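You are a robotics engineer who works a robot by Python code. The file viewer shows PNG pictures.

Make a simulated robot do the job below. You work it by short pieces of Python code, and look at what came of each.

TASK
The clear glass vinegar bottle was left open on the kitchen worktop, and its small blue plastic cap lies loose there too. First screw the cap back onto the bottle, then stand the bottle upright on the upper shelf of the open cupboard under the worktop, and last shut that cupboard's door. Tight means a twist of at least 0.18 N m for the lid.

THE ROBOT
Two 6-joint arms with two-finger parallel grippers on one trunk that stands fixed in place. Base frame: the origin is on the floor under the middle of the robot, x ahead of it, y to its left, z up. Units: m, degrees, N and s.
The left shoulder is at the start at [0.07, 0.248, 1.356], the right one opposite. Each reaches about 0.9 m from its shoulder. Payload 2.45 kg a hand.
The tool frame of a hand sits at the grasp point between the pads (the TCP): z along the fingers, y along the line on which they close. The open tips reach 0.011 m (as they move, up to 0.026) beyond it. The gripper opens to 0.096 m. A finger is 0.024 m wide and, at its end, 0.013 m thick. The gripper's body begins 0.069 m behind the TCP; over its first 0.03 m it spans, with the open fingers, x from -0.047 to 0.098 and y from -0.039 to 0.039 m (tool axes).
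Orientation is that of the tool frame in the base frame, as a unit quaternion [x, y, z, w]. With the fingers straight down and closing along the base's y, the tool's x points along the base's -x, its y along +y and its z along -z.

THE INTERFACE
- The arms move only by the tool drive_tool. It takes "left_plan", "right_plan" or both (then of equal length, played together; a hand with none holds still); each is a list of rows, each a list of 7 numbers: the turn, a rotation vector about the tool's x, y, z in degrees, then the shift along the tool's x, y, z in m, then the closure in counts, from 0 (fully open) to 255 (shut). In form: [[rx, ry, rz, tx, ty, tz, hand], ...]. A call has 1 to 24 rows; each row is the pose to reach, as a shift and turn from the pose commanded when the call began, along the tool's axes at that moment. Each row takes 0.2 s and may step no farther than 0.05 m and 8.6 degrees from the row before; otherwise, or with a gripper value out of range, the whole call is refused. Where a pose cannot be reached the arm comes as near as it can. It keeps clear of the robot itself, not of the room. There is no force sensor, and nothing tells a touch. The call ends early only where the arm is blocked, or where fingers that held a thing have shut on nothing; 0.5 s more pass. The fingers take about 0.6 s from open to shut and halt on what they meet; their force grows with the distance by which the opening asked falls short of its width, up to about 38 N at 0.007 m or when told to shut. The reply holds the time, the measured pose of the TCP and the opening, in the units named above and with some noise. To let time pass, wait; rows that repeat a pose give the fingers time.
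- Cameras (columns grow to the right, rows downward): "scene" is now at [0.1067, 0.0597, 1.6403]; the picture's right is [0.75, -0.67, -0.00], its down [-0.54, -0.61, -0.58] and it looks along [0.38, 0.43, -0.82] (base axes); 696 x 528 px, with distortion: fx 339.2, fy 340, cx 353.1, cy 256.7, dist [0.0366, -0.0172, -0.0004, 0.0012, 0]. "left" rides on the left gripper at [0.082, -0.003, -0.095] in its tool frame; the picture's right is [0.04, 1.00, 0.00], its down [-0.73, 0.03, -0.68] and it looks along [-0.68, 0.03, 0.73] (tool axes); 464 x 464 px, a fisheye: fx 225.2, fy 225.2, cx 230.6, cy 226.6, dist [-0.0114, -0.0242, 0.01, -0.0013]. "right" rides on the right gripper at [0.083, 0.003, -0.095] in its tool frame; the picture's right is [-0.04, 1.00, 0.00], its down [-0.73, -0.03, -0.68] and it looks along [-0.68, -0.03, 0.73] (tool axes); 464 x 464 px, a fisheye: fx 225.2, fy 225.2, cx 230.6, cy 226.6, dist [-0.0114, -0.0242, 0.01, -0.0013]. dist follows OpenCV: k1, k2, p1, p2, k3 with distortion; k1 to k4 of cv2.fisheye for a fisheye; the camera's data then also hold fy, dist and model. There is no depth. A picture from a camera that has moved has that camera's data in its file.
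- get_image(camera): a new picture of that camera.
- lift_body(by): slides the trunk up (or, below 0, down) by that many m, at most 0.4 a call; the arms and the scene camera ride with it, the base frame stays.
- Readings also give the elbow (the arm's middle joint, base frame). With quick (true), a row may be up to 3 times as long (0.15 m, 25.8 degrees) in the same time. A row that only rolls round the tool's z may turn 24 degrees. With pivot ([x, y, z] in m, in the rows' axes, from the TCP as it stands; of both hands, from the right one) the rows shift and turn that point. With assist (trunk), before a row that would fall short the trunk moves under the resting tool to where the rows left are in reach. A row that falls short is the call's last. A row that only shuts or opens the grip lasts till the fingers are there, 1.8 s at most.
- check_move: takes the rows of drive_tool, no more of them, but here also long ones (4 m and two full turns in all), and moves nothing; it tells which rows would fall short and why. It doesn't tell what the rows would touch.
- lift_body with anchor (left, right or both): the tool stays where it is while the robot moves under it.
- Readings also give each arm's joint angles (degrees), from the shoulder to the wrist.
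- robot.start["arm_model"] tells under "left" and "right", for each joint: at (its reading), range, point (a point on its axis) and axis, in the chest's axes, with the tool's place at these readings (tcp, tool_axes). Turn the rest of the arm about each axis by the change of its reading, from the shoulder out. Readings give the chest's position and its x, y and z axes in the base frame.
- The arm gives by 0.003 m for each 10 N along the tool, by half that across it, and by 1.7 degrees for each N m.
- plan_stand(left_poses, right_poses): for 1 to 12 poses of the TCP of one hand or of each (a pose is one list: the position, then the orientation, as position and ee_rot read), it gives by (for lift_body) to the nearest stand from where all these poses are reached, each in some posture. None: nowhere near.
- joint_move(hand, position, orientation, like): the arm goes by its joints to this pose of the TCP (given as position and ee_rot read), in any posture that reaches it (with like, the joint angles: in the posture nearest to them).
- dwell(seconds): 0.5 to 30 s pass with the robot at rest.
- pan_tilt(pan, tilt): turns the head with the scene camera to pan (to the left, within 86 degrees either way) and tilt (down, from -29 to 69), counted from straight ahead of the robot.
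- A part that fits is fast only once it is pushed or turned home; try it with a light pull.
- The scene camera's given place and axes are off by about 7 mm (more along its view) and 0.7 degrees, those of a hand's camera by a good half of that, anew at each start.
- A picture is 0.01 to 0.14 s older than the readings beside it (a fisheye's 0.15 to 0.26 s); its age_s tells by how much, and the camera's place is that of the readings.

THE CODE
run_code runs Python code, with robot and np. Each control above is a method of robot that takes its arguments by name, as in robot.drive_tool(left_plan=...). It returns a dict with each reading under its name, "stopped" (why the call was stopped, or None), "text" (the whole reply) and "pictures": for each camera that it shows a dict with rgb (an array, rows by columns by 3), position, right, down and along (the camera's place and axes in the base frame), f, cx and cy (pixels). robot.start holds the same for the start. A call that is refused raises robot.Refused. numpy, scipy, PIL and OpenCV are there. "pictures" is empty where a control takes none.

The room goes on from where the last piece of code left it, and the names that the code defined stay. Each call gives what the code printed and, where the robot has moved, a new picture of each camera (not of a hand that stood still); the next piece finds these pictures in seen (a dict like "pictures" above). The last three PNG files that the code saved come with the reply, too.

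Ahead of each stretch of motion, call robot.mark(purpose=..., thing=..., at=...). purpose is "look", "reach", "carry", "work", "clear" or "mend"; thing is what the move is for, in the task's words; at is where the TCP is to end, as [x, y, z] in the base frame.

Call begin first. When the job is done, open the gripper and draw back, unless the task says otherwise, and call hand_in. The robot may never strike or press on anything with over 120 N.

Request:
begin()

```text
The code runs in /workdir/runs/start0.
clock: 0.0
left_position: [0.4442, 0.4707, 1.3072]
left_ee_rot: [0.0, 1.0, 0.0, -0.001]
left_grip_width: 0.096
left_joint angles: [170.3, 45.1, 0.0, 107.6, -48.8, -68.1, 13.3]
left_elbow: [0.1469, 0.5144, 1.613]
right_position: [0.5641, -0.2475, 1.3236]
right_ee_rot: [0.0, 1.0, 0.0, -0.001]
right_grip_width: 0.0959
right_joint angles: [151.1, 0.1, 0.0, 93.0, -0.1, -58.1, 0.0]
right_elbow: [0.2778, -0.2482, 1.6709]
trunk travel left (down, up): [-0.84, 0.0]
chest position: [0.0056, 0.0018, 1.3559]
chest axes: [[1.0, 0.0, -0.0032], [0.0, 1.0, -0.0013], [0.0032, 0.0013, 1.0]]
head pan, tilt: [48.3, 54.6]
at 0 s; pictures: scene, right, left
```

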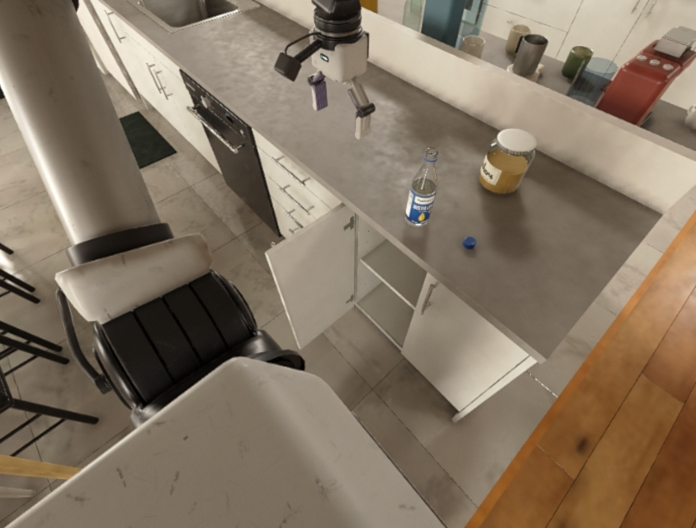

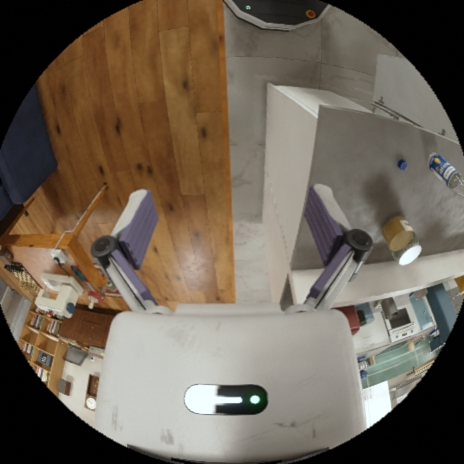

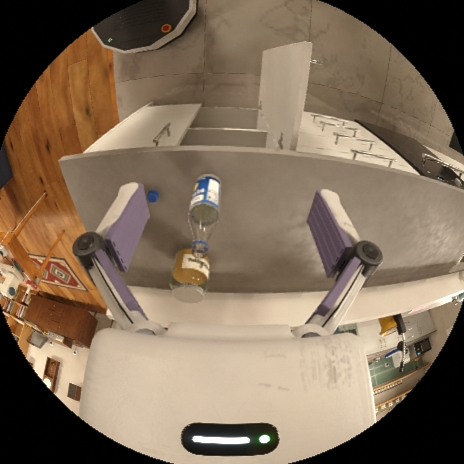

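```python
s=robot.start
for k,v in s.items():
    if k=='pictures':
        for c,p in v.items():
            print(c,{kk:(vv if kk!='rgb' else vv.shape) for kk,vv in p.items()})
    else: print(k,v)
print([m for m in dir(robot) if not m.startswith('_')])
```

```text
stopped None
text clock: 0.0
left_position: [0.4442, 0.4707, 1.3072]
left_ee_rot: [0.0, 1.0, 0.0, -0.001]
left_grip_width: 0.096
left_joint angles: [170.3, 45.1, 0.0, 107.6, -48.8, -68.1, 13.3]
left_elbow: [0.1469, 0.5144, 1.613]
right_position: [0.5641, -0.2475, 1.3236]
right_ee_rot: [0.0, 1.0, 0.0, -0.001]
right_grip_width: 0.0959
right_joint angles: [151.1, 0.1, 0.0, 93.0, -0.1, -58.1, 0.0]
right_elbow: [0.2778, -0.2482, 1.6709]
trunk travel left (down, up): [-0.84, 0.0]
chest position: [0.0056, 0.0018, 1.3559]
chest axes: [[1.0, 0.0, -0.0032], [0.0, 1.0, -0.0013], [0.0032, 0.0013, 1.0]]
head pan, tilt: [48.3, 54.6]
clock 0.0
left_position [0.4442, 0.4707, 1.3072]
left_ee_rot [0.0, 1.0, 0.0, -0.001]
left_grip_width 0.096
left_joint angles [170.3, 45.1, 0.0, 107.6, -48.8, -68.1, 13.3]
left_elbow [0.1469, 0.5144, 1.613]
right_position [0.5641, -0.2475, 1.3236]
right_ee_rot [0.0, 1.0, 0.0, -0.001]
right_grip_width 0.0959
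right_joint angles [151.1, 0.1, 0.0, 93.0, -0.1, -58.1, 0.0]
right_elbow [0.2778, -0.2482, 1.6709]
trunk travel left (down, up) [-0.84, 0.0]
chest position [0.0056, 0.0018, 1.3559]
chest axes [[1.0, 0.0, -0.0032], [0.0, 1.0, -0.0013], [0.0032, 0.0013, 1.0]]
head pan, tilt [48.3, 54.6]
scene {'position': array([0.1067, 0.0597, 1.6403]), 'right': array([ 0.7464, -0.6655, -0.0016]), 'down': array([-0.5446, -0.6095, -0.5761]), 'along': array([ 0.3824,  0.4309, -0.8174]), 'f': 339.2, 'cx': 353.1, 'cy': 256.7, 'fy': 340.0, 'dist': array([ 0.0366, -0.0172, -0.0004,  0.0012,  0.    ]), 'model': 'radial', 'age_s': 0.026, 'rgb': (528, 696, 3)}
right {'position': array([ 0.482 , -0.2443,  1.419 ]), 'right': array([ 3.940e-02,  9.992e-01, -6.000e-04]), 'down': array([ 0.7346, -0.0285,  0.6778]), 'along': array([ 0.6773, -0.0271, -0.7352]), 'f': 225.2, 'cx': 230.6, 'cy': 226.6, 'fy': 225.2, 'dist': array([-0.0114, -0.0242,  0.01  , -0.0013]), 'model': 'fisheye', 'age_s': 0.22, 'rgb': (464, 464, 3)}
left {'position': array([0.3621, 0.4661, 1.4029]), 'right': array([-3.950e-02,  9.992e-01, -5.000e-04]), 'down': array([0.7347, 0.0293, 0.6777]), 'along': array([ 0.6772,  0.0264, -0.7353]), 'f': 225.2, 'cx': 230.6, 'cy': 226.6, 'fy': 225.2, 'dist': array([-0.0114, -0.0242,  0.01  , -0.0013]), 'model': 'fisheye', 'age_s': 0.187, 'rgb': (464, 464, 3)}
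arm_model {'left': {'at': [170.27, 45.07, 0.0, 107.6, -48.77, -68.11, 13.34], 'range': [[-66.0, 170.0], [-23.0, 147.0], [0.0, 0.0], [2.0, 144.0], [-164.0, 164.0], [-115.0, 115.0], [-172.0, 172.0]], 'point': [[0.0656, 0.1742, 0.0007], [0.0656, 0.2465, 0.0008], [0.0788, 0.3262, 0.0794], [0.1402, 0.5122, 0.2577], [0.243, 0.5119, 0.24], [0.4344, 0.4666, 0.1619], [0.4347, 0.4667, 0.1069]], 'axis': [[0.0, -1.0, -0.0013], [-0.9862, -0.0002, 0.1658], [0.0, 0.0, 0.0], [-0.1174, 0.7071, -0.6973], [-0.9045, 0.2136, 0.369], [-0.2309, -0.973, -0.0027], [-0.0046, -0.0017, 1.0]], 'slides': [False, False, False, False, False, False, False], 'tcp': [0.4354, 0.467, -0.0447], 'tool_axes': [[-1.0, 0.0002, -0.0046], [0.0002, 1.0, 0.0017], [0.0046, 0.0017, -1.0]]}, 'right': {'at': [151.15, 0.06, 0.0, 93.01, -0.05, -58.05, -0.01], 'range': [[-66.0, 170.0], [-23.0, 147.0], [0.0, 0.0], [2.0, 144.0], [-164.0, 164.0], [-115.0, 115.0], [-172.0, 172.0]], 'point': [[0.0656, -0.1776, 0.0002], [0.0656, -0.2499, 0.0001], [0.1197, -0.2502, 0.0991], [0.2731, -0.2507, 0.315], [0.3741, -0.2507, 0.2891], [0.5542, -0.2506, 0.1779], [0.5545, -0.2505, 0.1229]], 'axis': [[0.0, -1.0, -0.0013], [0.8774, 0.0006, -0.4798], [0.0, 0.0, 0.0], [0.0005, 1.0, 0.0022], [0.851, 0.0007, -0.5252], [0.0, -1.0, -0.0014], [0.0046, 0.0014, -1.0]], 'slides': [False, False, False, False, False, False, False], 'tcp': [0.5552, -0.2503, -0.0287], 'tool_axes': [[-1.0, -0.0002, -0.0046], [-0.0002, 1.0, 0.0014], [0.0046, 0.0014, -1.0]]}}
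['Refused', 'start']
at 0 s; pictures: none, as the robot has not moved
```

```python
import cv2, numpy as np
from PIL import Image
from scipy.spatial.transform import Rotation as R
np.set_printoptions(precision=4,suppress=True)
def Kof(p): return np.array([[p['f'],0,p['cx']],[0,p.get('fy',p['f']),p['cy']],[0,0,1.]])
def Rof(p): return np.stack([p['right'],p['down'],p['along']],1)
def ray(p,u,v):
    pt=np.array([[[u,v]]],float)
    if p['model']=='fisheye':
        x=(u-p['cx'])/p['f']; y=(v-p['cy'])/p['fy']; td=np.hypot(x,y); th=td; k=p['dist']
        for i in range(30):
            f=th*(1+k[0]*th**2+k[1]*th**4+k[2]*th**6+k[3]*th**8)-td
            th-=f/(1+3*k[0]*th**2+5*k[1]*th**4+7*k[2]*th**6+9*k[3]*th**8)
        d=np.array([x/td*np.sin(th),y/td*np.sin(th),np.cos(th)]) if td>1e-9 else np.array([0,0,1.])
    else:
        n=cv2.undistortPoints(pt,Kof(p),np.array(p['dist'],float))[0,0]; d=np.array([n[0],n[1],1.])
    d=Rof(p)@d
    return np.array(p['position'],float),d/np.linalg.norm(d)
def proj(p,X):
    X=np.atleast_2d(np.array(X,float)); c=(X-p['position'])@Rof(p)
    if p['model']=='fisheye':
        r=np.hypot(c[:,0],c[:,1]); th=np.arctan2(r,c[:,2]); k=p['dist']
        td=th*(1+k[0]*th**2+k[1]*th**4+k[2]*th**6+k[3]*th**8)
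        return np.stack([p['cx']+p['f']*td*c[:,0]/r,p['cy']+p['fy']*td*c[:,1]/r],1)
    return cv2.projectPoints(c,np.zeros(3),np.zeros(3),Kof(p),np.array(p['dist'],float))[0][:,0]
def onplane(p,u,v,val,ax=2):
    o,d=ray(p,u,v); return o+d*(val-o[ax])/d[ax]
def tri(*obs):
    A=np.zeros((3,3));b=np.zeros(3);rs=[]
    for p,u,v in obs:
        o,d=ray(p,u,v); M=np.eye(3)-np.outer(d,d); A+=M;b+=M@o; rs.append((o,M))
    X=np.linalg.solve(A,b); return X,[round(float(np.linalg.norm(M@(X-o))),4) for o,M in rs]
def crop(p,box,name,sc=6,grid=True,pts=None):
    x0,y0,x1,y1=box
    im=cv2.resize(np.ascontiguousarray(p['rgb'][y0:y1,x0:x1]),None,fx=sc,fy=sc,interpolation=cv2.INTER_CUBIC)
    if grid:
        st=10 if (x1-x0)<=160 else (20 if (x1-x0)<300 else 50)
        for x in range((x0//st+1)*st,x1,st):
            X=int((x-x0+.5)*sc); cv2.line(im,(X,0),(X,8),(255,0,0),1); cv2.putText(im,str(x),(X-12,20),0,.4,(255,0,0),1)
        for y in range((y0//st+1)*st,y1,st):
            Y=int((y-y0+.5)*sc); cv2.line(im,(0,Y),(8,Y),(255,0,0),1); cv2.putText(im,str(y),(10,Y+4),0,.4,(255,0,0),1)
    if pts is not None:
        for u,v in pts: cv2.circle(im,(int(round((u-x0+.5)*sc)),int(round((v-y0+.5)*sc))),1,(0,255,0),-1)
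    Image.fromarray(im).save(name)
P0=robot.start['pictures']
crop(P0['scene'],(390,115,550,265),'a.png',6)
crop(P0['left'],(130,160,260,310),'b.png',6)
crop(P0['right'],(360,130,464,280),'c.png',6)
```

```text
at 0 s; pictures: a.png, b.png, c.png
```

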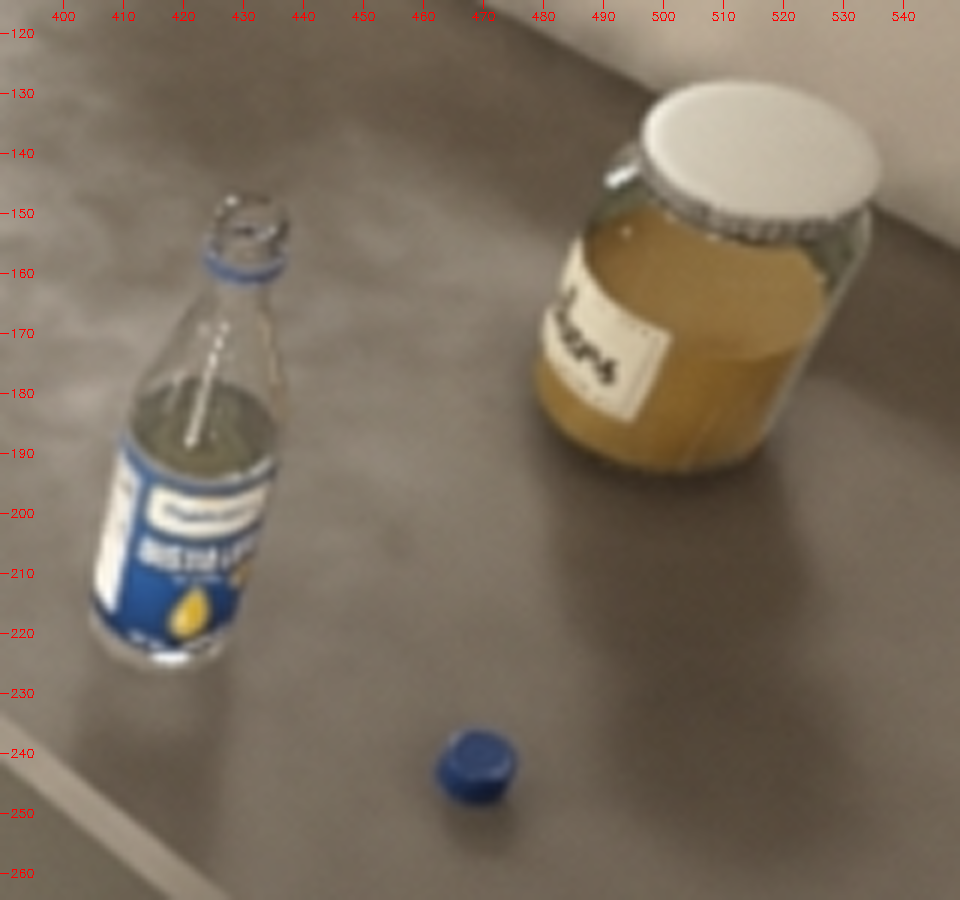

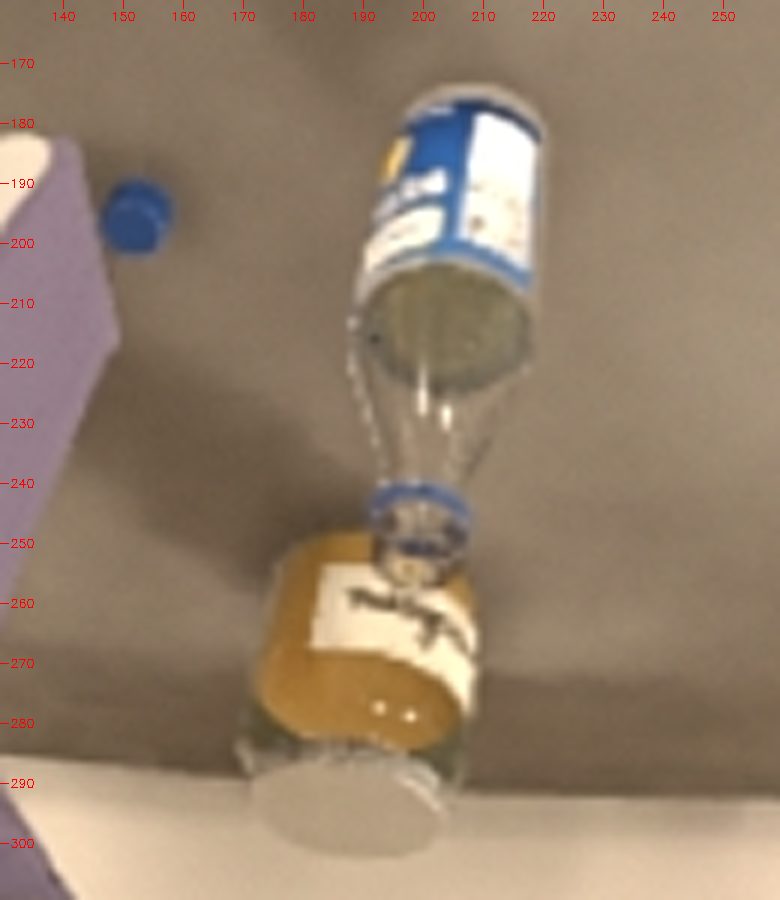

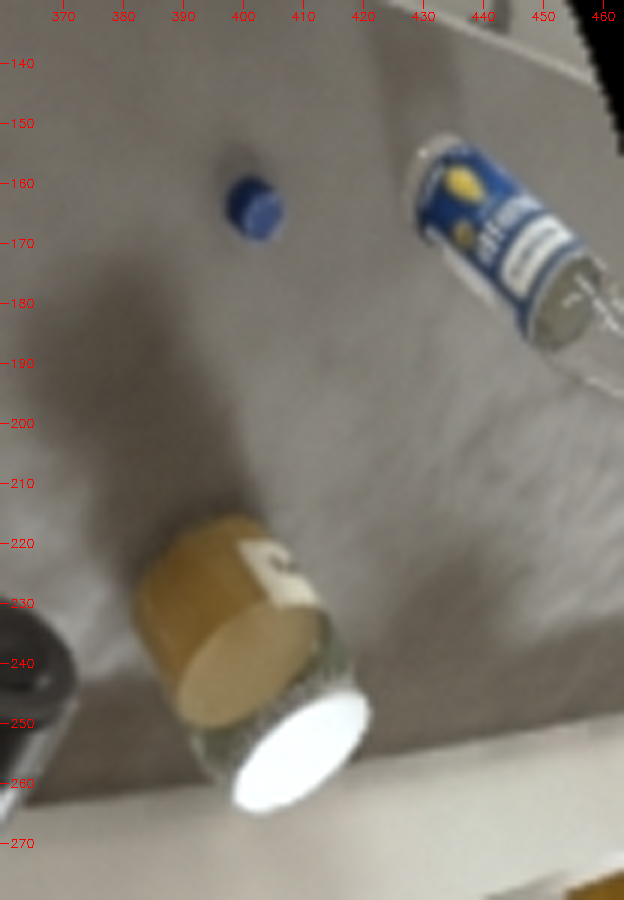

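```python
S,L,Rr=P0['scene'],P0['left'],P0['right']
print('cap top',tri((S,469.7,240.3),(L,151.5,197.3),(Rr,403,165.5)))
print('cap mid',tri((S,469,242.3),(L,152,195.5),(Rr,401.8,164)))
print('mouth',tri((S,431.5,151),(L,198.3,252)))
print('ring',tri((S,430.3,156.8),(L,199.3,245.8)))
print('jar lid',tri((S,516.3,139.5),(L,187.5,294),(Rr,409.5,254.5)))
print('liquid',tri((S,423.3,185.5),(L,203.5,214),(Rr,453.5,180)))
crop(S,(250,180,560,430),'a.png',4)
crop(L,(50,30,330,180),'b.png',4)
crop(Rr,(250,40,464,200),'c.png',5)
```

```text
cap top (array([0.7088, 0.2667, 0.9217]), [0.0043, 0.0036, 0.0029])
cap mid (array([0.7078, 0.2661, 0.9147]), [0.0041, 0.0035, 0.0027])
mouth (array([0.6649, 0.4207, 1.1444]), [0.001, 0.001])
ring (array([0.6659, 0.4209, 1.1282]), [0.0007, 0.0007])
jar lid (array([0.9759, 0.3586, 1.0525]), [0.005, 0.0028, 0.0027])
liquid (array([0.6746, 0.4226, 1.0292]), [0.005, 0.0039, 0.003])
at 0 s; pictures: a.png, b.png, c.png
```

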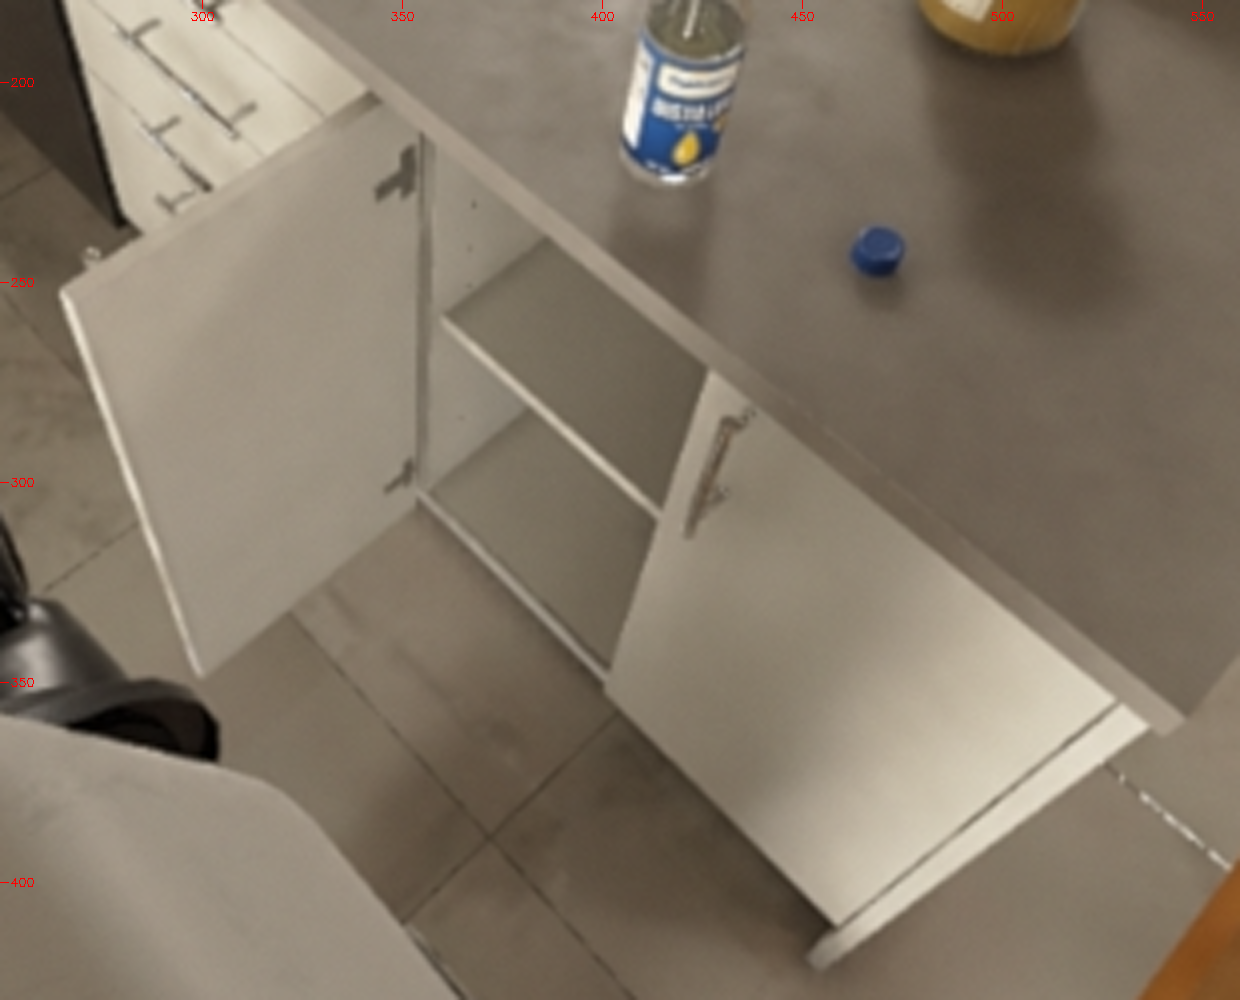

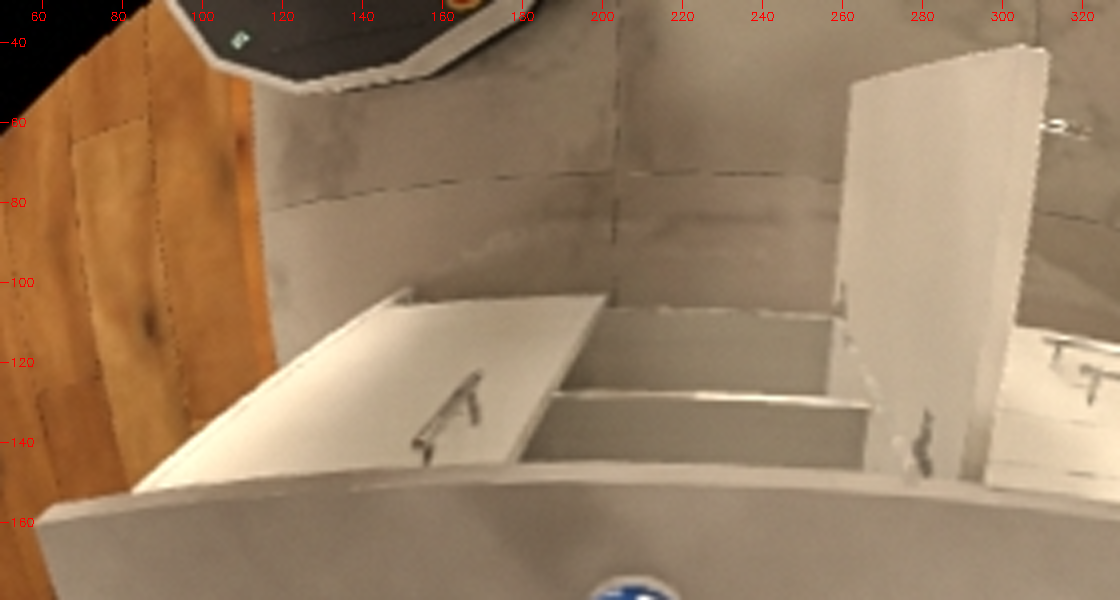

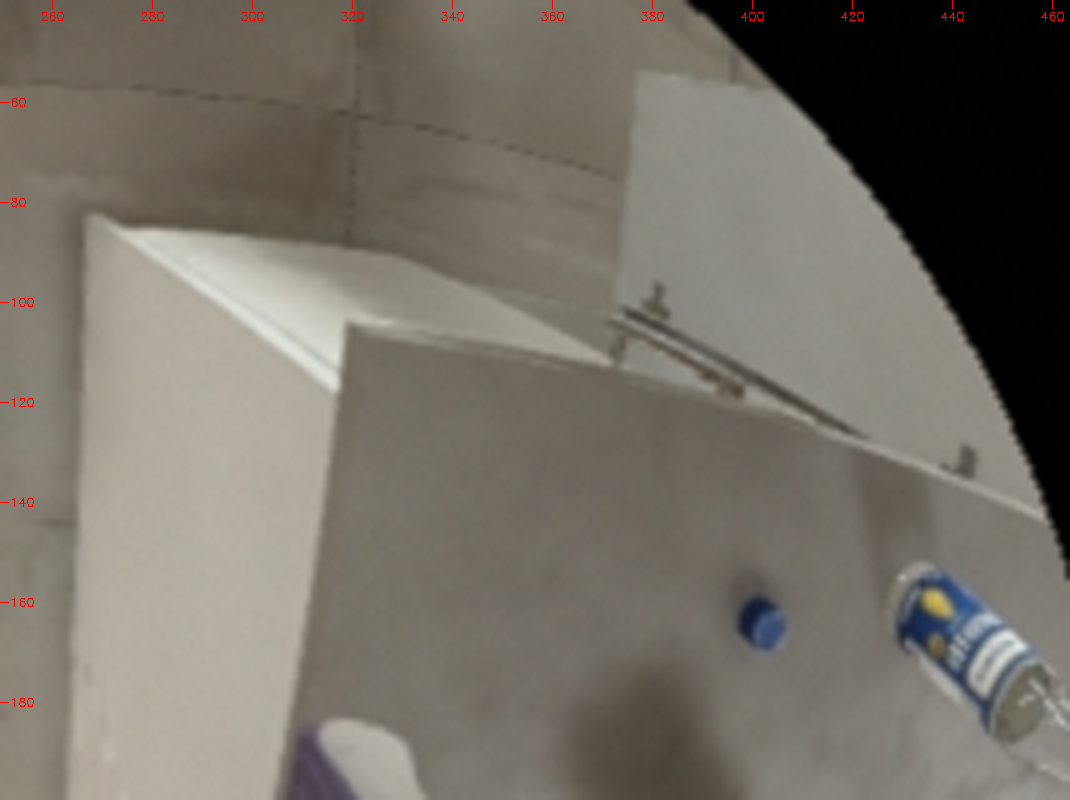

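```python
def s_(x,y): return (S,250+x/4-.5,180+y/4-.5)
def l_(x,y): return (L,50+x/4-.5,30+y/4-.5)
def r_(x,y): return (Rr,250+x/5-.5,40+y/5-.5)
print('worktop corner top',tri(s_(1186,718),l_(40,525),r_(357,338)))
print('worktop corner bottom',tri(s_(1165,737),l_(45,508),r_(346,322)))
print('side foot',tri(s_(818,970),l_(402,288),r_(88,214)))
print('door bottom free inner',tri(s_(203,677),l_(851,84),r_(637,71)))
print('door top free inner',tri(s_(68,295),l_(1026,44)))
print('door top free outer',tri(s_(60,288),l_(1047,49)))
print('closed door bottom inner corner',tri(s_(604,688),l_(606,294)))
print('shelf left front',tri(s_(446,316),l_(869,406)))
print('floor left front',tri(s_(423,494),l_(835,319)))
print('hinge top',tri(s_(408,170),l_(924,455)))
print('hinge bottom',tri(s_(408,473),l_(843,310),r_(655,306)))
print('tile cross',tri(s_(490,836),l_(617,172),r_(354,116)))
print('handle bottom',tri(s_(689,537),l_(479,372)))
print('handle top',tri(s_(728,420),l_(417,444)))
for q in [(1186,718),(720,343),(500,170),(300,10)]: print(onplane(S,*s_(*q)[1:],0.905))
for q in [(40,525),(300,492),(600,476),(900,488),(1100,510)]: print(onplane(L,*l_(*q)[1:],0.905))
```

```text
worktop corner top (array([ 0.5819, -0.0346,  0.9018]), [0.0028, 0.0041, 0.0027])
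worktop corner bottom (array([ 0.5748, -0.0356,  0.8878]), [0.0034, 0.005, 0.0048])
side foot (array([ 0.6165, -0.0304, -0.0048]), [0.0028, 0.0073, 0.0066])
door bottom free inner (array([0.2932, 0.6285, 0.1398]), [0.003, 0.0065, 0.0085])
door top free inner (array([0.2896, 0.624 , 0.8869]), [0.001, 0.001])
door top free outer (array([0.2896, 0.6374, 0.8817]), [0.0018, 0.0018])
closed door bottom inner corner (array([0.6077, 0.3151, 0.1693]), [0.0031, 0.0031])
shelf left front (array([0.645 , 0.6217, 0.523 ]), [0.0022, 0.0022])
floor left front (array([0.6305, 0.6298, 0.1508]), [0.0036, 0.0036])
hinge top (array([0.5963, 0.6211, 0.7827]), [0.0015, 0.0015])
hinge bottom (array([0.6052, 0.6296, 0.2306]), [0.0031, 0.0032, 0.0032])
tile cross (array([ 0.4477,  0.3113, -0.0228]), [0.0027, 0.008, 0.0073])
handle bottom (array([0.5743, 0.2672, 0.6685]), [0.0021, 0.0021])
handle top (array([0.5714, 0.2686, 0.8487]), [0.0019, 0.0019])
[ 0.5817 -0.0321  0.905 ]
[0.5806 0.2948 0.905 ]
[0.5767 0.4969 0.905 ]
[0.5738 0.7201 0.905 ]
[ 0.5764 -0.0318  0.905 ]
[0.5756 0.2045 0.905 ]
[0.5724 0.4005 0.905 ]
[0.5719 0.5794 0.905 ]
[0.5719 0.7119 0.905 ]
at 0 s; pictures: none, as the robot has not moved
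```

```python
from scipy.optimize import least_squares
AM=robot.start['arm_model']
CH0=np.array(robot.start['chest position']); CA=np.array(robot.start['chest axes']).T
def fk(h,q,cz=None,full=False):
    m=AM[h]; T=np.eye(4); pts=[]; Ts=[]
    for i in range(7):
        a=np.array(m['axis'][i]); p=np.array(m['point'][i])
        pts.append(T[:3,:3]@p+T[:3,3])
        if np.linalg.norm(a)>0:
            Rm=R.from_rotvec(a/np.linalg.norm(a)*np.radians(q[i]-m['at'][i])).as_matrix()
            A=np.eye(4);A[:3,:3]=Rm;A[:3,3]=p-Rm@p; T=T@A
    pos=T[:3,:3]@np.array(m['tcp'])+T[:3,3]; Rm=T[:3,:3]@np.array(m['tool_axes']).T
    c=CH0.copy()
    if cz is not None: c[2]=cz
    if full: return CA@pos+c,CA@Rm,np.array(pts)@CA.T+c
    return CA@pos+c,CA@Rm
IDX=[0,1,3,4,5,6]
def ik(h,pos,Rm,cz,q0):
    rg=np.array(AM[h]['range'])[IDX]
    def mk(x):
        q=np.zeros(7);q[IDX]=x;return q
    def f(x):
        p,r=fk(h,mk(x),cz); return np.r_[(p-pos),0.2*R.from_matrix(r@Rm.T).as_rotvec()]
    x0=np.clip(np.array(q0,float)[IDX],rg[:,0]+.01,rg[:,1]-.01)
    s=least_squares(f,x0,bounds=(rg[:,0],rg[:,1]),x_scale=50,max_nfev=60,gtol=1e-12)
    return mk(s.x),np.linalg.norm(s.fun)
def ikall(h,pos,Rm,cz,n=14):
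    rg=np.array(AM[h]['range']); out=[]; rs=np.random.RandomState(0); best=9
    for i in range(n):
        q,e=ik(h,pos,Rm,cz,rs.uniform(rg[:,0],rg[:,1])); best=min(best,e)
        if e<5e-4 and not any(np.abs(q-o).max()<3 for o in out): out.append(q)
    return out,best
def Rzx(z,x):
    z=np.array(z,float);z/=np.linalg.norm(z);x=np.array(x,float);x=x-z*(x@z);x/=np.linalg.norm(x)
    return np.stack([x,np.cross(z,x),z],1)
def side(az,pitch=0):
    a,p=np.radians([az,pitch]); return Rzx([np.cos(a)*np.cos(p),np.sin(a)*np.cos(p),-np.sin(p)],[np.cos(a)*np.sin(p),np.sin(a)*np.sin(p),np.cos(p)])
def down(xaz):
    a=np.radians(xaz); return Rzx([0,0,-1],[np.cos(a),np.sin(a),0])
def quat(Rm): return R.from_matrix(Rm).as_quat().tolist()
for h in ['left','right']: print(fk(h,robot.start[h+'_joint angles']))
for e in [2,10,15,20,25,30,40,50,60,144]:
    p,r,pts=fk('right',[90,0,0,e,0,0,0],full=True); print(e,np.linalg.norm(pts[5]-pts[1]),pts[5],pts[3])
for j2 in [-23,0,23]:
    p,r,pts=fk('right',[90,j2,0,20,0,0,0],full=True); print(j2,pts[5])
print(ikall('right',np.array([0.668,0.421,1.0]),side(48),1.05))
print(robot.plan_stand(right_poses=[[0.668,0.421,1.0]+quat(side(48))])['text'])
```

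```text
(array([0.4409, 0.4688, 1.3093]), array([[-1.    ,  0.001 ,  0.0022],
       [ 0.001 ,  1.    ,  0.0003],
       [-0.0022,  0.0003, -1.    ]]))
(array([ 0.5606, -0.2488,  1.3254]), array([[-1.    , -0.0001, -0.0002],
       [-0.0002,  1.    , -0.    ],
       [ 0.0002, -0.    , -1.    ]]))
2 0.6880411251439547 [ 0.7591 -0.2482  1.3452] [ 0.447  -0.2481  1.3251]
10 0.6898704320414295 [ 0.7589 -0.2482  1.3015] [ 0.447  -0.2481  1.3251]
15 0.6893217670433294 [ 0.7557 -0.2482  1.2744] [ 0.447  -0.2481  1.3251]
20 0.6874724059121272 [ 0.7501 -0.2482  1.2477] [ 0.447  -0.2481  1.3251]
25 0.6843259618241655 [ 0.7422 -0.2482  1.2216] [ 0.447  -0.2481  1.3251]
30 0.6798885844718456 [ 0.732  -0.2482  1.1963] [ 0.447  -0.2481  1.3251]
40 0.6671782583261167 [ 0.7053 -0.2482  1.1488] [ 0.447  -0.2481  1.3251]
50 0.649440961816302 [ 0.6708 -0.2482  1.1066] [ 0.447  -0.2481  1.3251]
60 0.6268159741233905 [ 0.6294 -0.2482  1.0711] [ 0.447  -0.2481  1.3251]
144 0.27809646007399674 [ 0.2134 -0.2482  1.1172] [ 0.447  -0.2481  1.3251]
-23 [0.6961 0.0171 1.2477]
0 [ 0.7501 -0.2482  1.2477]
23 [ 0.6961 -0.5134  1.2478]
([], np.float64(0.23685748840734858))
by: None
at 0 s; pictures: scene
```

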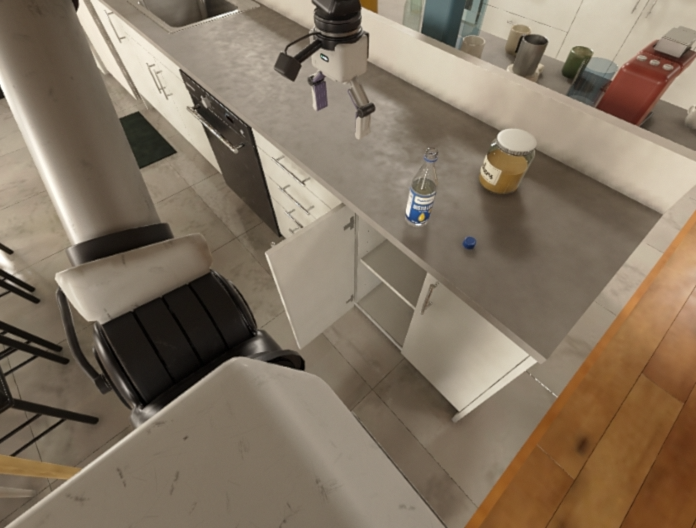

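```python
qL=robot.start['left_joint angles']; qR=robot.start['right_joint angles']
for cz in [1.356,1.25,1.2]:
    print('cz',cz)
    for nm,p,r in [('neck',[.667,.421,1.13],down(180)),('B',[.66,.12,1.13],down(180)),('cap',[.708,.266,.93],down(270)),('B345',[.66,.12,1.15],down(330)),('Bhi',[.66,.12,1.2],down(330)),('side',[.66,.12,.99],side(-13)),('side10',[.66,.12,.99],side(-13,15))]:
        q0=np.array([150,0,0,70,0,-70,0.]); q0[6]=150 if nm in('B345','Bhi') else 0
        if nm.startswith('side'): q0[5]=40
        q,e=ik('left',np.array(p),r,cz,q0); print(' L',nm,q.round(1),round(e,4))
    for az in [55,65,75]:
      for pit in [0,15]:
        print(' R',az,pit,[q.round(0) for q in ikall('right',np.array([.66,.12,.99]),side(az,pit),cz,6)[0]])
```

```text
cz 1.356
 L neck [117.5  18.4   0.   62.4 -10.3 -54.3 -10.4] 0.0
 L B [119.8 -14.4   0.   68.8   9.2 -50.6   6.7] 0.0
 L cap [ 86.9   1.6   0.   35.2   0.1 -51.7  88.4] 0.0
 L B345 [121.8 -14.4   0.   68.9   9.5 -52.5 156.5] 0.0
 L Bhi [126.4 -14.3   0.   68.2  10.  -57.7 156.2] 0.0
 L side [  87.4  -11.5    0.    89.    -1.5   90.7 -172. ] 0.0302
 L side10 [  95.6  -12.5    0.    96.1   -2.3   74.7 -172. ] 0.0233
 R 55 0 [array([ 80., -21.,   0.,  59., 143., -70.,  10.]), array([  80.,  -21.,    0.,   59.,  -37.,   70., -170.])]
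 R 55 15 []
 R 65 0 [array([ 78., -18.,   0.,  51., 128., -69.,  19.]), array([  78.,  -18.,    0.,   51.,  -52.,   69., -161.])]
 R 65 15 [array([ 88., -20.,   0.,  62., 126., -57.,  21.]), array([  87.,  -20.,    0.,   62.,  -54.,   57., -159.])]
 R 75 0 [array([ 73., -15.,   0.,  38., 113., -70.,  31.]), array([  73.,  -15.,    0.,   38.,  -67.,   70., -149.])]
 R 75 15 [array([ 84., -17.,   0.,  52., 109., -59.,  31.]), array([  84.,  -17.,    0.,   52.,  -71.,   59., -149.])]
cz 1.25
 L neck [126.6  18.    0.   60.2 -11.7 -65.4  -9.7] 0.0
 L B [129.2 -14.1   0.   66.8  10.1 -61.9   6.2] 0.0
 L cap [103.    1.7   0.   51.1  -0.5 -51.8  88.6] 0.0
 L B345 [130.5 -13.9   0.   65.7  10.  -64.4 156.3] 0.0
 L Bhi [133.3 -13.5   0.   61.7   9.7 -71.1 156.7] 0.0
 L side [ 103.8  -15.5    0.   104.9    2.8   90.8 -172. ] 0.0158
 L side10 [ 111.6  -16.2    0.   109.1    0.4   72.8 -172. ] 0.0069
 R 55 0 []
 R 55 15 []
 R 65 0 [array([ 97., -21.,   0.,  72., 134., -74.,  19.]), array([  97.,  -21.,    0.,   72.,  -46.,   74., -161.])]
 R 65 15 []
 R 75 0 [array([ 94., -18.,   0.,  63., 120., -75.,  27.]), array([  94.,  -18.,    0.,   63.,  -60.,   75., -153.])]
 R 75 15 [array([102., -20.,   0.,  69., 114., -63.,  32.]), array([ 102.,  -20.,    0.,   69.,  -66.,   63., -148.])]
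cz 1.2
 L neck [129.5  17.5   0.   56.6 -11.6 -71.9 -10.1] 0.0
 L B [132.3 -13.7   0.   63.5   9.9 -68.3   6.5] 0.0
 L cap [108.8   1.7   0.   54.3  -0.7 -54.5  88.7] 0.0
 L B345 [133.3 -13.5   0.   61.7   9.7 -71.1 156.7] 0.0
 L Bhi [135.  -12.9   0.   55.8   9.2 -78.7 157.3] 0.0
 L side [ 111.3  -16.7    0.   110.3    3.    89.1 -172. ] 0.0078
 L side10 [ 119.1  -17.3    0.   113.4   -0.    70.2 -171.4] 0.0
 R 55 0 []
 R 55 15 []
 R 65 0 [array([105., -23.,   0.,  78., 136., -76.,  21.]), array([ 105.,  -23.,    0.,   78.,  -44.,   76., -159.])]
 R 65 15 []
 R 75 0 [array([102., -19.,   0.,  70., 121., -76.,  28.]), array([ 102.,  -19.,    0.,   70.,  -59.,   76., -152.])]
 R 75 15 [array([109., -21.,   0.,  74., 114., -64.,  34.]), array([ 109.,  -21.,    0.,   74.,  -66.,   64., -146.])]
at 0 s; pictures: none, as the robot has not moved
```

```python
robot.mark(purpose='look',thing='vinegar bottle and cap',at=robot.start['left_position'])
r=robot.pan_tilt(pan=20,tilt=46); print(r['text'])
g=robot.get_image(camera='scene'); print(g['text']); print({k:v for k,v in g['pictures']['scene'].items() if k!='rgb'})
def snap(c,n=4):
    ps=[robot.get_image(camera=c)['pictures'][c] for i in range(n)]
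    p=dict(ps[-1]); p['rgb']=np.mean([x['rgb'].astype(float) for x in ps],0).round().astype(np.uint8)
    for k in ['position','right','down','along']: p[k]=np.mean([x[k] for x in ps],0)
    p['cam']=c
    return p
S1=snap('scene',3)
print(proj(S1,[[.667,.421,1.144],[.667,.421,.905],[.708,.266,.92]]))
```

```text
clock: 1.3
left_position: [0.4445, 0.4705, 1.3071]
left_ee_rot: [0.0, 1.0, -0.001, -0.002]
left_grip_width: 0.096
left_joint angles: [170.1, 45.0, 0.0, 107.5, -48.6, -68.1, 13.2]
left_elbow: [0.1469, 0.5144, 1.613]
right_position: [0.564, -0.2476, 1.3236]
right_ee_rot: [0.0, 1.0, 0.0, -0.002]
right_grip_width: 0.0959
right_joint angles: [151.1, 0.1, 0.0, 93.0, -0.1, -58.1, 0.0]
right_elbow: [0.2778, -0.2482, 1.6709]
trunk travel left (down, up): [-0.84, 0.0]
chest position: [0.0054, 0.0018, 1.3559]
chest axes: [[1.0, 0.0, -0.0032], [0.0, 1.0, -0.0013], [0.0032, 0.0013, 1.0]]
head pan, tilt: [20.1, 46.1]
taken
{'position': array([0.1361, 0.0317, 1.6525]), 'right': array([ 0.3445, -0.9388,  0.0001]), 'down': array([-0.6787, -0.2491, -0.6909]), 'along': array([ 0.6486,  0.2379, -0.723 ]), 'f': 339.2, 'cx': 353.1, 'cy': 256.7, 'fy': 340.0, 'dist': array([ 0.0366, -0.0172, -0.0004,  0.0012,  0.    ]), 'model': 'radial', 'age_s': 0.029}
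[[275.9816 211.8198]
 [289.6702 277.2896]
 [344.9379 277.8811]]
at 1 s; pictures: scene
```

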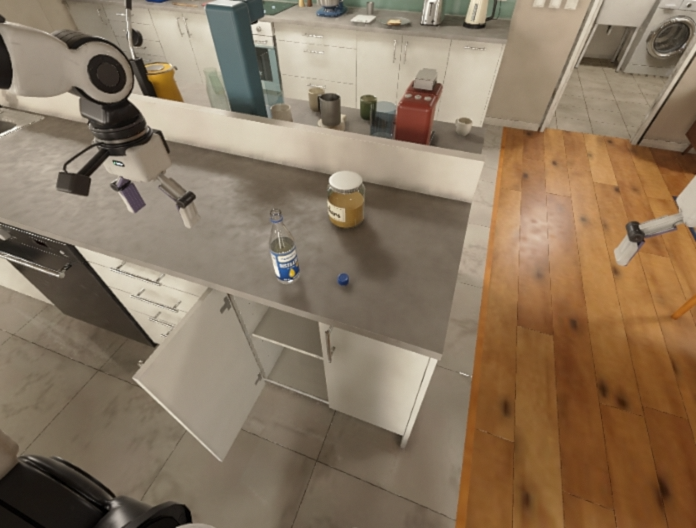

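```python
from scipy.spatial.transform import Slerp
from scipy.interpolate import PchipInterpolator
ST=dict(r)
CMD={h:[np.array(ST[h+'_position']),R.from_quat(ST[h+'_ee_rot']).as_matrix(),0.] for h in['left','right']}
for h in CMD: CMD[h][1]=down(180)
def rows(h,path):
    p0,R0,_=CMD[h]
    return [[*map(float,np.degrees(R.from_matrix(R0.T@Rm).as_rotvec())),*map(float,R0.T@(np.array(p)-p0)),int(round(g))] for p,Rm,g in path]
def ease(n,a=0.25):
    t=np.arange(1,n+1)/n; v=1/(1-a)
    return np.where(t<a,v*t*t/(2*a),np.where(t>1-a,1-v*(1-t)**2/(2*a),v*(t-a/2)))
def path(h,wps,n,a=0.25):
    W=[CMD[h]]
    for w in wps: W.append([np.array(w[0],float) if w[0] is not None else W[-1][0],w[1] if w[1] is not None else W[-1][1],w[2] if w[2] is not None else W[-1][2]])
    d=[0]+[max(np.linalg.norm(b[0]-a_[0]),0.25*R.from_matrix(a_[1].T@b[1]).magnitude(),1e-4) for a_,b in zip(W[:-1],W[1:])]
    s=np.cumsum(d);s/=s[-1]; u=np.clip(ease(n,a),0,1)
    P=PchipInterpolator(s,[w[0] for w in W])(u); Q=Slerp(s,R.from_matrix([w[1] for w in W]))(u).as_matrix(); G=np.interp(u,s,[w[2] for w in W])
    return list(zip(P,Q,G))
def meas(h): return np.array(ST[h+'_position']),R.from_quat(ST[h+'_ee_rot']).as_matrix()
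def report(hs=('left','right')):
    for h in hs:
        p,Rm=meas(h)
        print(h,'pos',p,'err mm',((p-CMD[h][0])*1000).round(1),'rot err(tool)',np.degrees(R.from_matrix(CMD[h][1].T@Rm).as_rotvec()).round(2),'w',ST[h+'_grip_width'],'q',ST[h+'_joint angles'],'elbow',ST[h+'_elbow'])
    print('clock',ST['clock'],'chest',ST['chest position'],'stopped',ST['stopped'])
def go(left=None,right=None,check=False,**kw):
    a={}
    if left is not None:a['left_plan']=rows('left',left)
    if right is not None:a['right_plan']=rows('right',right)
    if check: print(robot.check_move(**a)['text']); return
    r=robot.drive_tool(**a,**kw); ST.update(r); hs=[]
    for h,pp in(('left',left),('right',right)):
        if pp is not None: CMD[h]=[np.array(pp[-1][0]),np.array(pp[-1][1]),pp[-1][2]]; hs.append(h)
    report(hs)
    if r['stopped']: print(r['text'])
    return r
pl=path('left',[([.662,.421,1.205],down(180),70)],10)
go(left=pl,check=True)
robot.mark(purpose='reach',thing='vinegar bottle',at=[.666,.421,1.138])
r=go(left=pl); print(r['text'])
L2=snap('left'); S2=snap('scene')
crop(L2,(150,90,310,270),'a.png',6); crop(S2,(220,130,380,300),'b.png',6)
```

```text
every row is in reach
left pos [0.6595 0.4186 1.2057] err mm [-2.5 -2.4  0.7] rot err(tool) [-0.11  0.11 -0.  ] w 0.0688 q [127.0, 18.7, 0.0, 66.0, -12.9, -59.9, -8.6] elbow [0.3716, 0.3699, 1.5441]
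clock 4.7 chest [0.0049, 0.0009, 1.3551] stopped None
clock: 4.7
left_position: [0.6595, 0.4186, 1.2057]
left_ee_rot: [0.0, 1.0, 0.001, -0.001]
left_grip_width: 0.0688
left_joint angles: [127.0, 18.7, 0.0, 66.0, -12.9, -59.9, -8.6]
left_elbow: [0.3716, 0.3699, 1.5441]
right_position: [0.5635, -0.2477, 1.3233]
right_ee_rot: [0.0, 1.0, 0.0, -0.002]
right_grip_width: 0.0959
right_joint angles: [151.4, 0.0, 0.0, 93.3, -0.1, -58.0, 0.0]
right_elbow: [0.2746, -0.2473, 1.6677]
left joints allow a turn about the tool's z of: [160.0, -180.0]
trunk travel left (down, up): [-0.84, 0.0]
chest position: [0.0049, 0.0009, 1.3551]
chest axes: [[1.0, 0.0, -0.0043], [0.0, 1.0, -0.0007], [0.0043, 0.0007, 1.0]]
head pan, tilt: [20.1, 46.1]
at 5 s; pictures: scene, left, a.png, b.png
```

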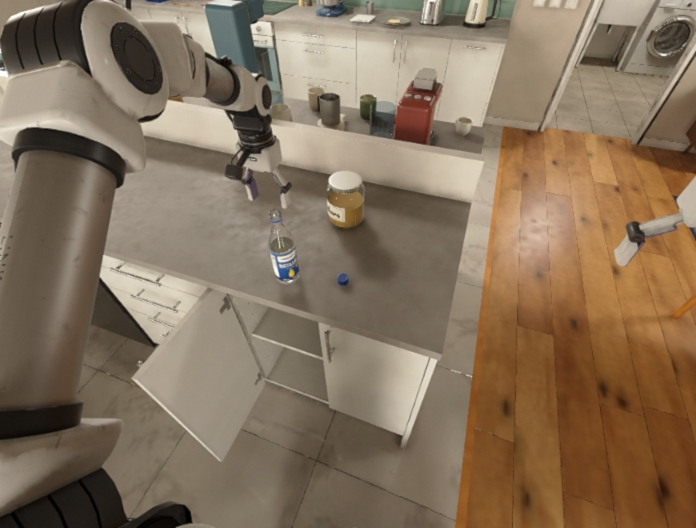

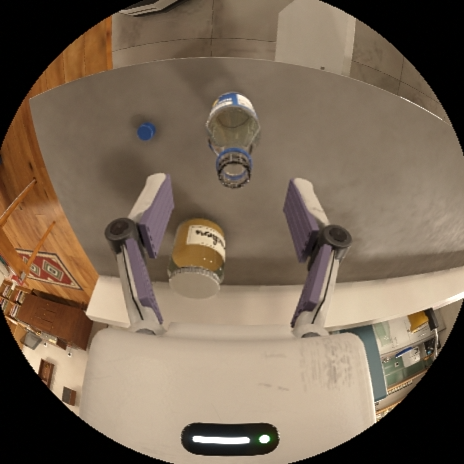

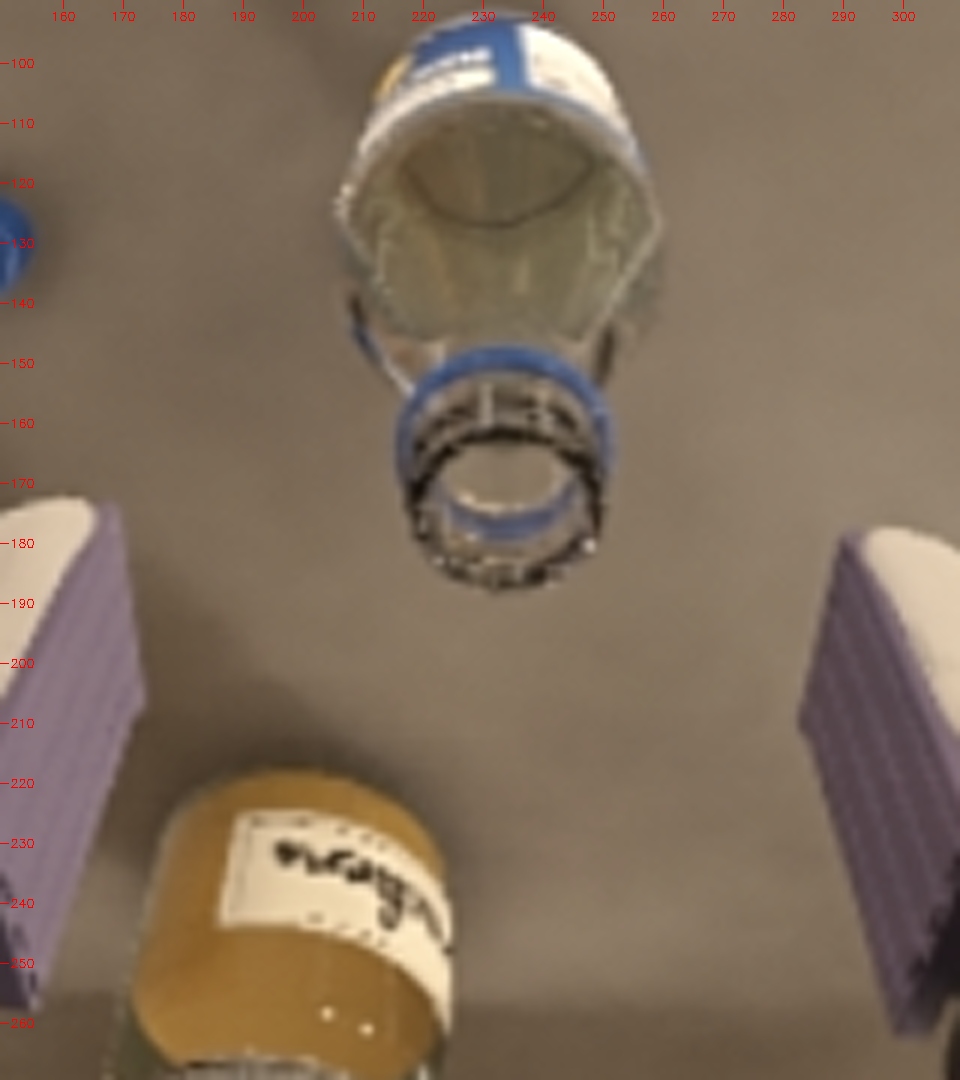

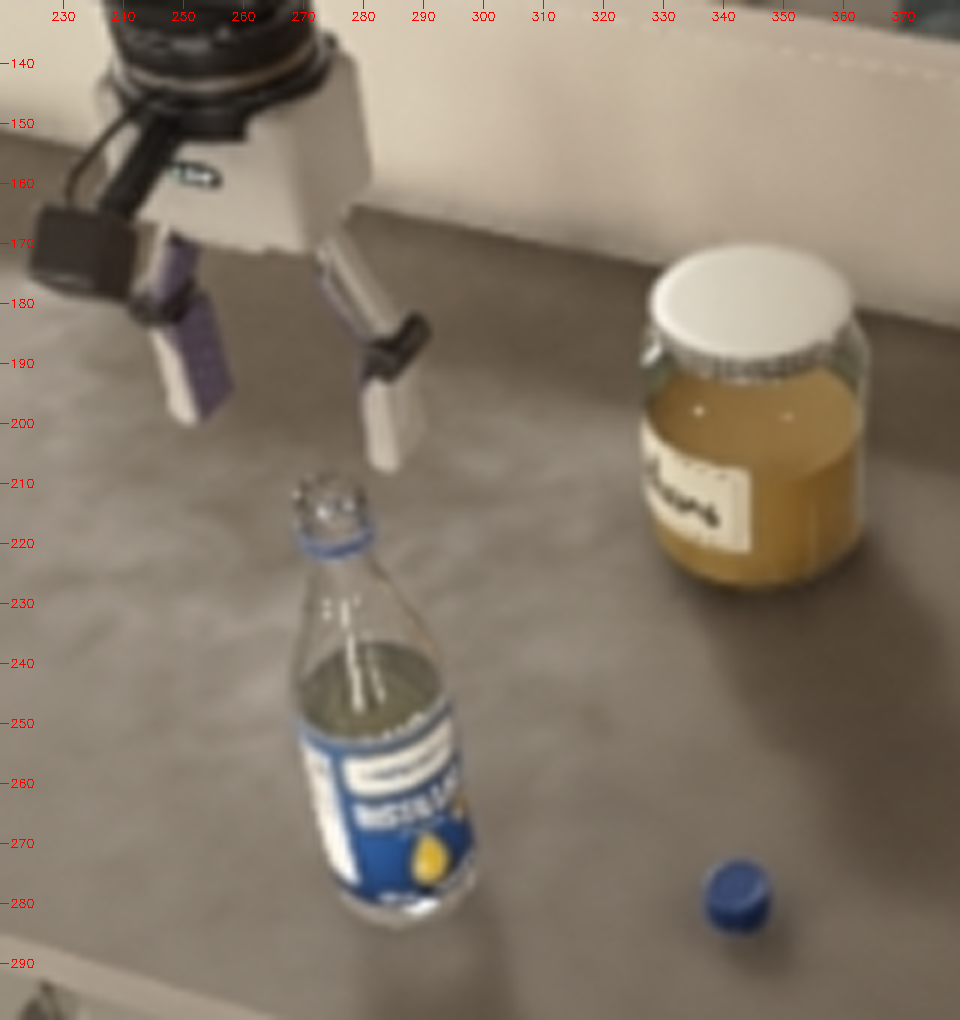

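```python
print('mouth',tri((L,198.3,252),(L2,233.2,173.3)),tri((S,431.5,151),(L,198.3,252),(L2,233.2,173.3),(S2,274.3,212.8)))
print('ring',tri((L,199.3,245.8),(L2,233.5,163.3)),tri((S,430.3,156.8),(L,199.3,245.8),(L2,233.5,163.3)))
pT,RT=meas('left')
for x in(.012,-.012):
    for z in (.018,.021,.024): print(x,z,proj(L2,[pT+RT@np.array([x,y,z]) for y in(-.0344,0,.0344)]).round(1).tolist())
print(RT.T@(L2['position']-pT),RT.T@Rof(L2))
X=tri((L,199.3,245.8),(L2,233.5,163.3))[0]; print('ring dia',np.linalg.norm(onplane(L2,215.2,163,X[2])-onplane(L2,252,163,X[2])))
crop(L2,(120,105,180,160),'a.png',14)
print(robot.get_image(camera='left').keys())
```

```text
mouth (array([0.6688, 0.4205, 1.14  ]), [0.0005, 0.0005]) (array([0.6649, 0.4211, 1.1444]), [0.0011, 0.001, 0.0015, 0.0019])
ring (array([0.666 , 0.421 , 1.1272]), [0.0002, 0.0002]) (array([0.6658, 0.421 , 1.1282]), [0.0007, 0.0006, 0.0002])
0.012 0.018 [[174.6, 179.8], [231.9, 180.7], [288.4, 183.6]]
0.012 0.021 [[175.6, 177.2], [231.9, 178.1], [287.4, 181.1]]
0.012 0.024 [[176.6, 174.8], [231.9, 175.7], [286.5, 178.6]]
-0.012 0.018 [[178.6, 210.7], [230.3, 212.1], [281.6, 213.9]]
-0.012 0.021 [[179.4, 207.9], [230.4, 209.2], [280.8, 211.1]]
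-0.012 0.024 [[180.1, 205.2], [230.4, 206.5], [280.1, 208.3]]
[ 0.0812 -0.0034 -0.0965] [[ 0.039  -0.7325 -0.6796]
 [ 0.9992  0.029   0.0261]
 [ 0.0006 -0.6801  0.7331]]
ring dia 0.03168052439478116
dict_keys(['stopped', 'text', 'taken', 'pictures'])
at 5 s; pictures: a.png
```

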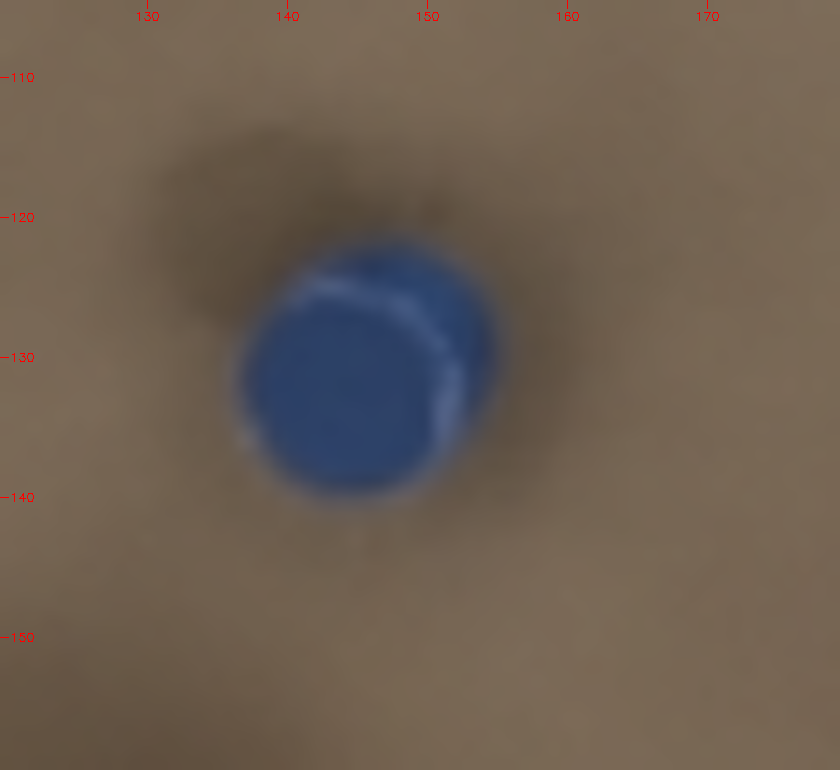

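```python
print('cap top',tri((S,469.7,240.3),(L,151.5,197.3),(Rr,403,165.5),(L2,144.4,132.3)))
r=go(left=path('left',[([.6675,.4245,1.185],None,80),([.668,.425,1.140],None,100)],6))
L3=snap('left'); S3=snap('scene')
crop(L3,(150,90,310,270),'a.png',6); crop(S3,(230,160,330,300),'b.png',7)
```

```text
cap top (array([0.7065, 0.2658, 0.9233]), [0.0048, 0.0018, 0.0046, 0.0035])
left pos [0.6662 0.4241 1.14  ] err mm [-1.8 -0.9  0. ] rot err(tool) [0.   0.11 0.11] w 0.0584 q [119.8, 19.0, 0.0, 64.4, -11.5, -54.5, -10.0] elbow [0.3953, 0.372, 1.5061]
clock 6.3 chest [0.0052, 0.001, 1.3551] stopped None
at 6 s; pictures: scene, left, a.png, b.png
```

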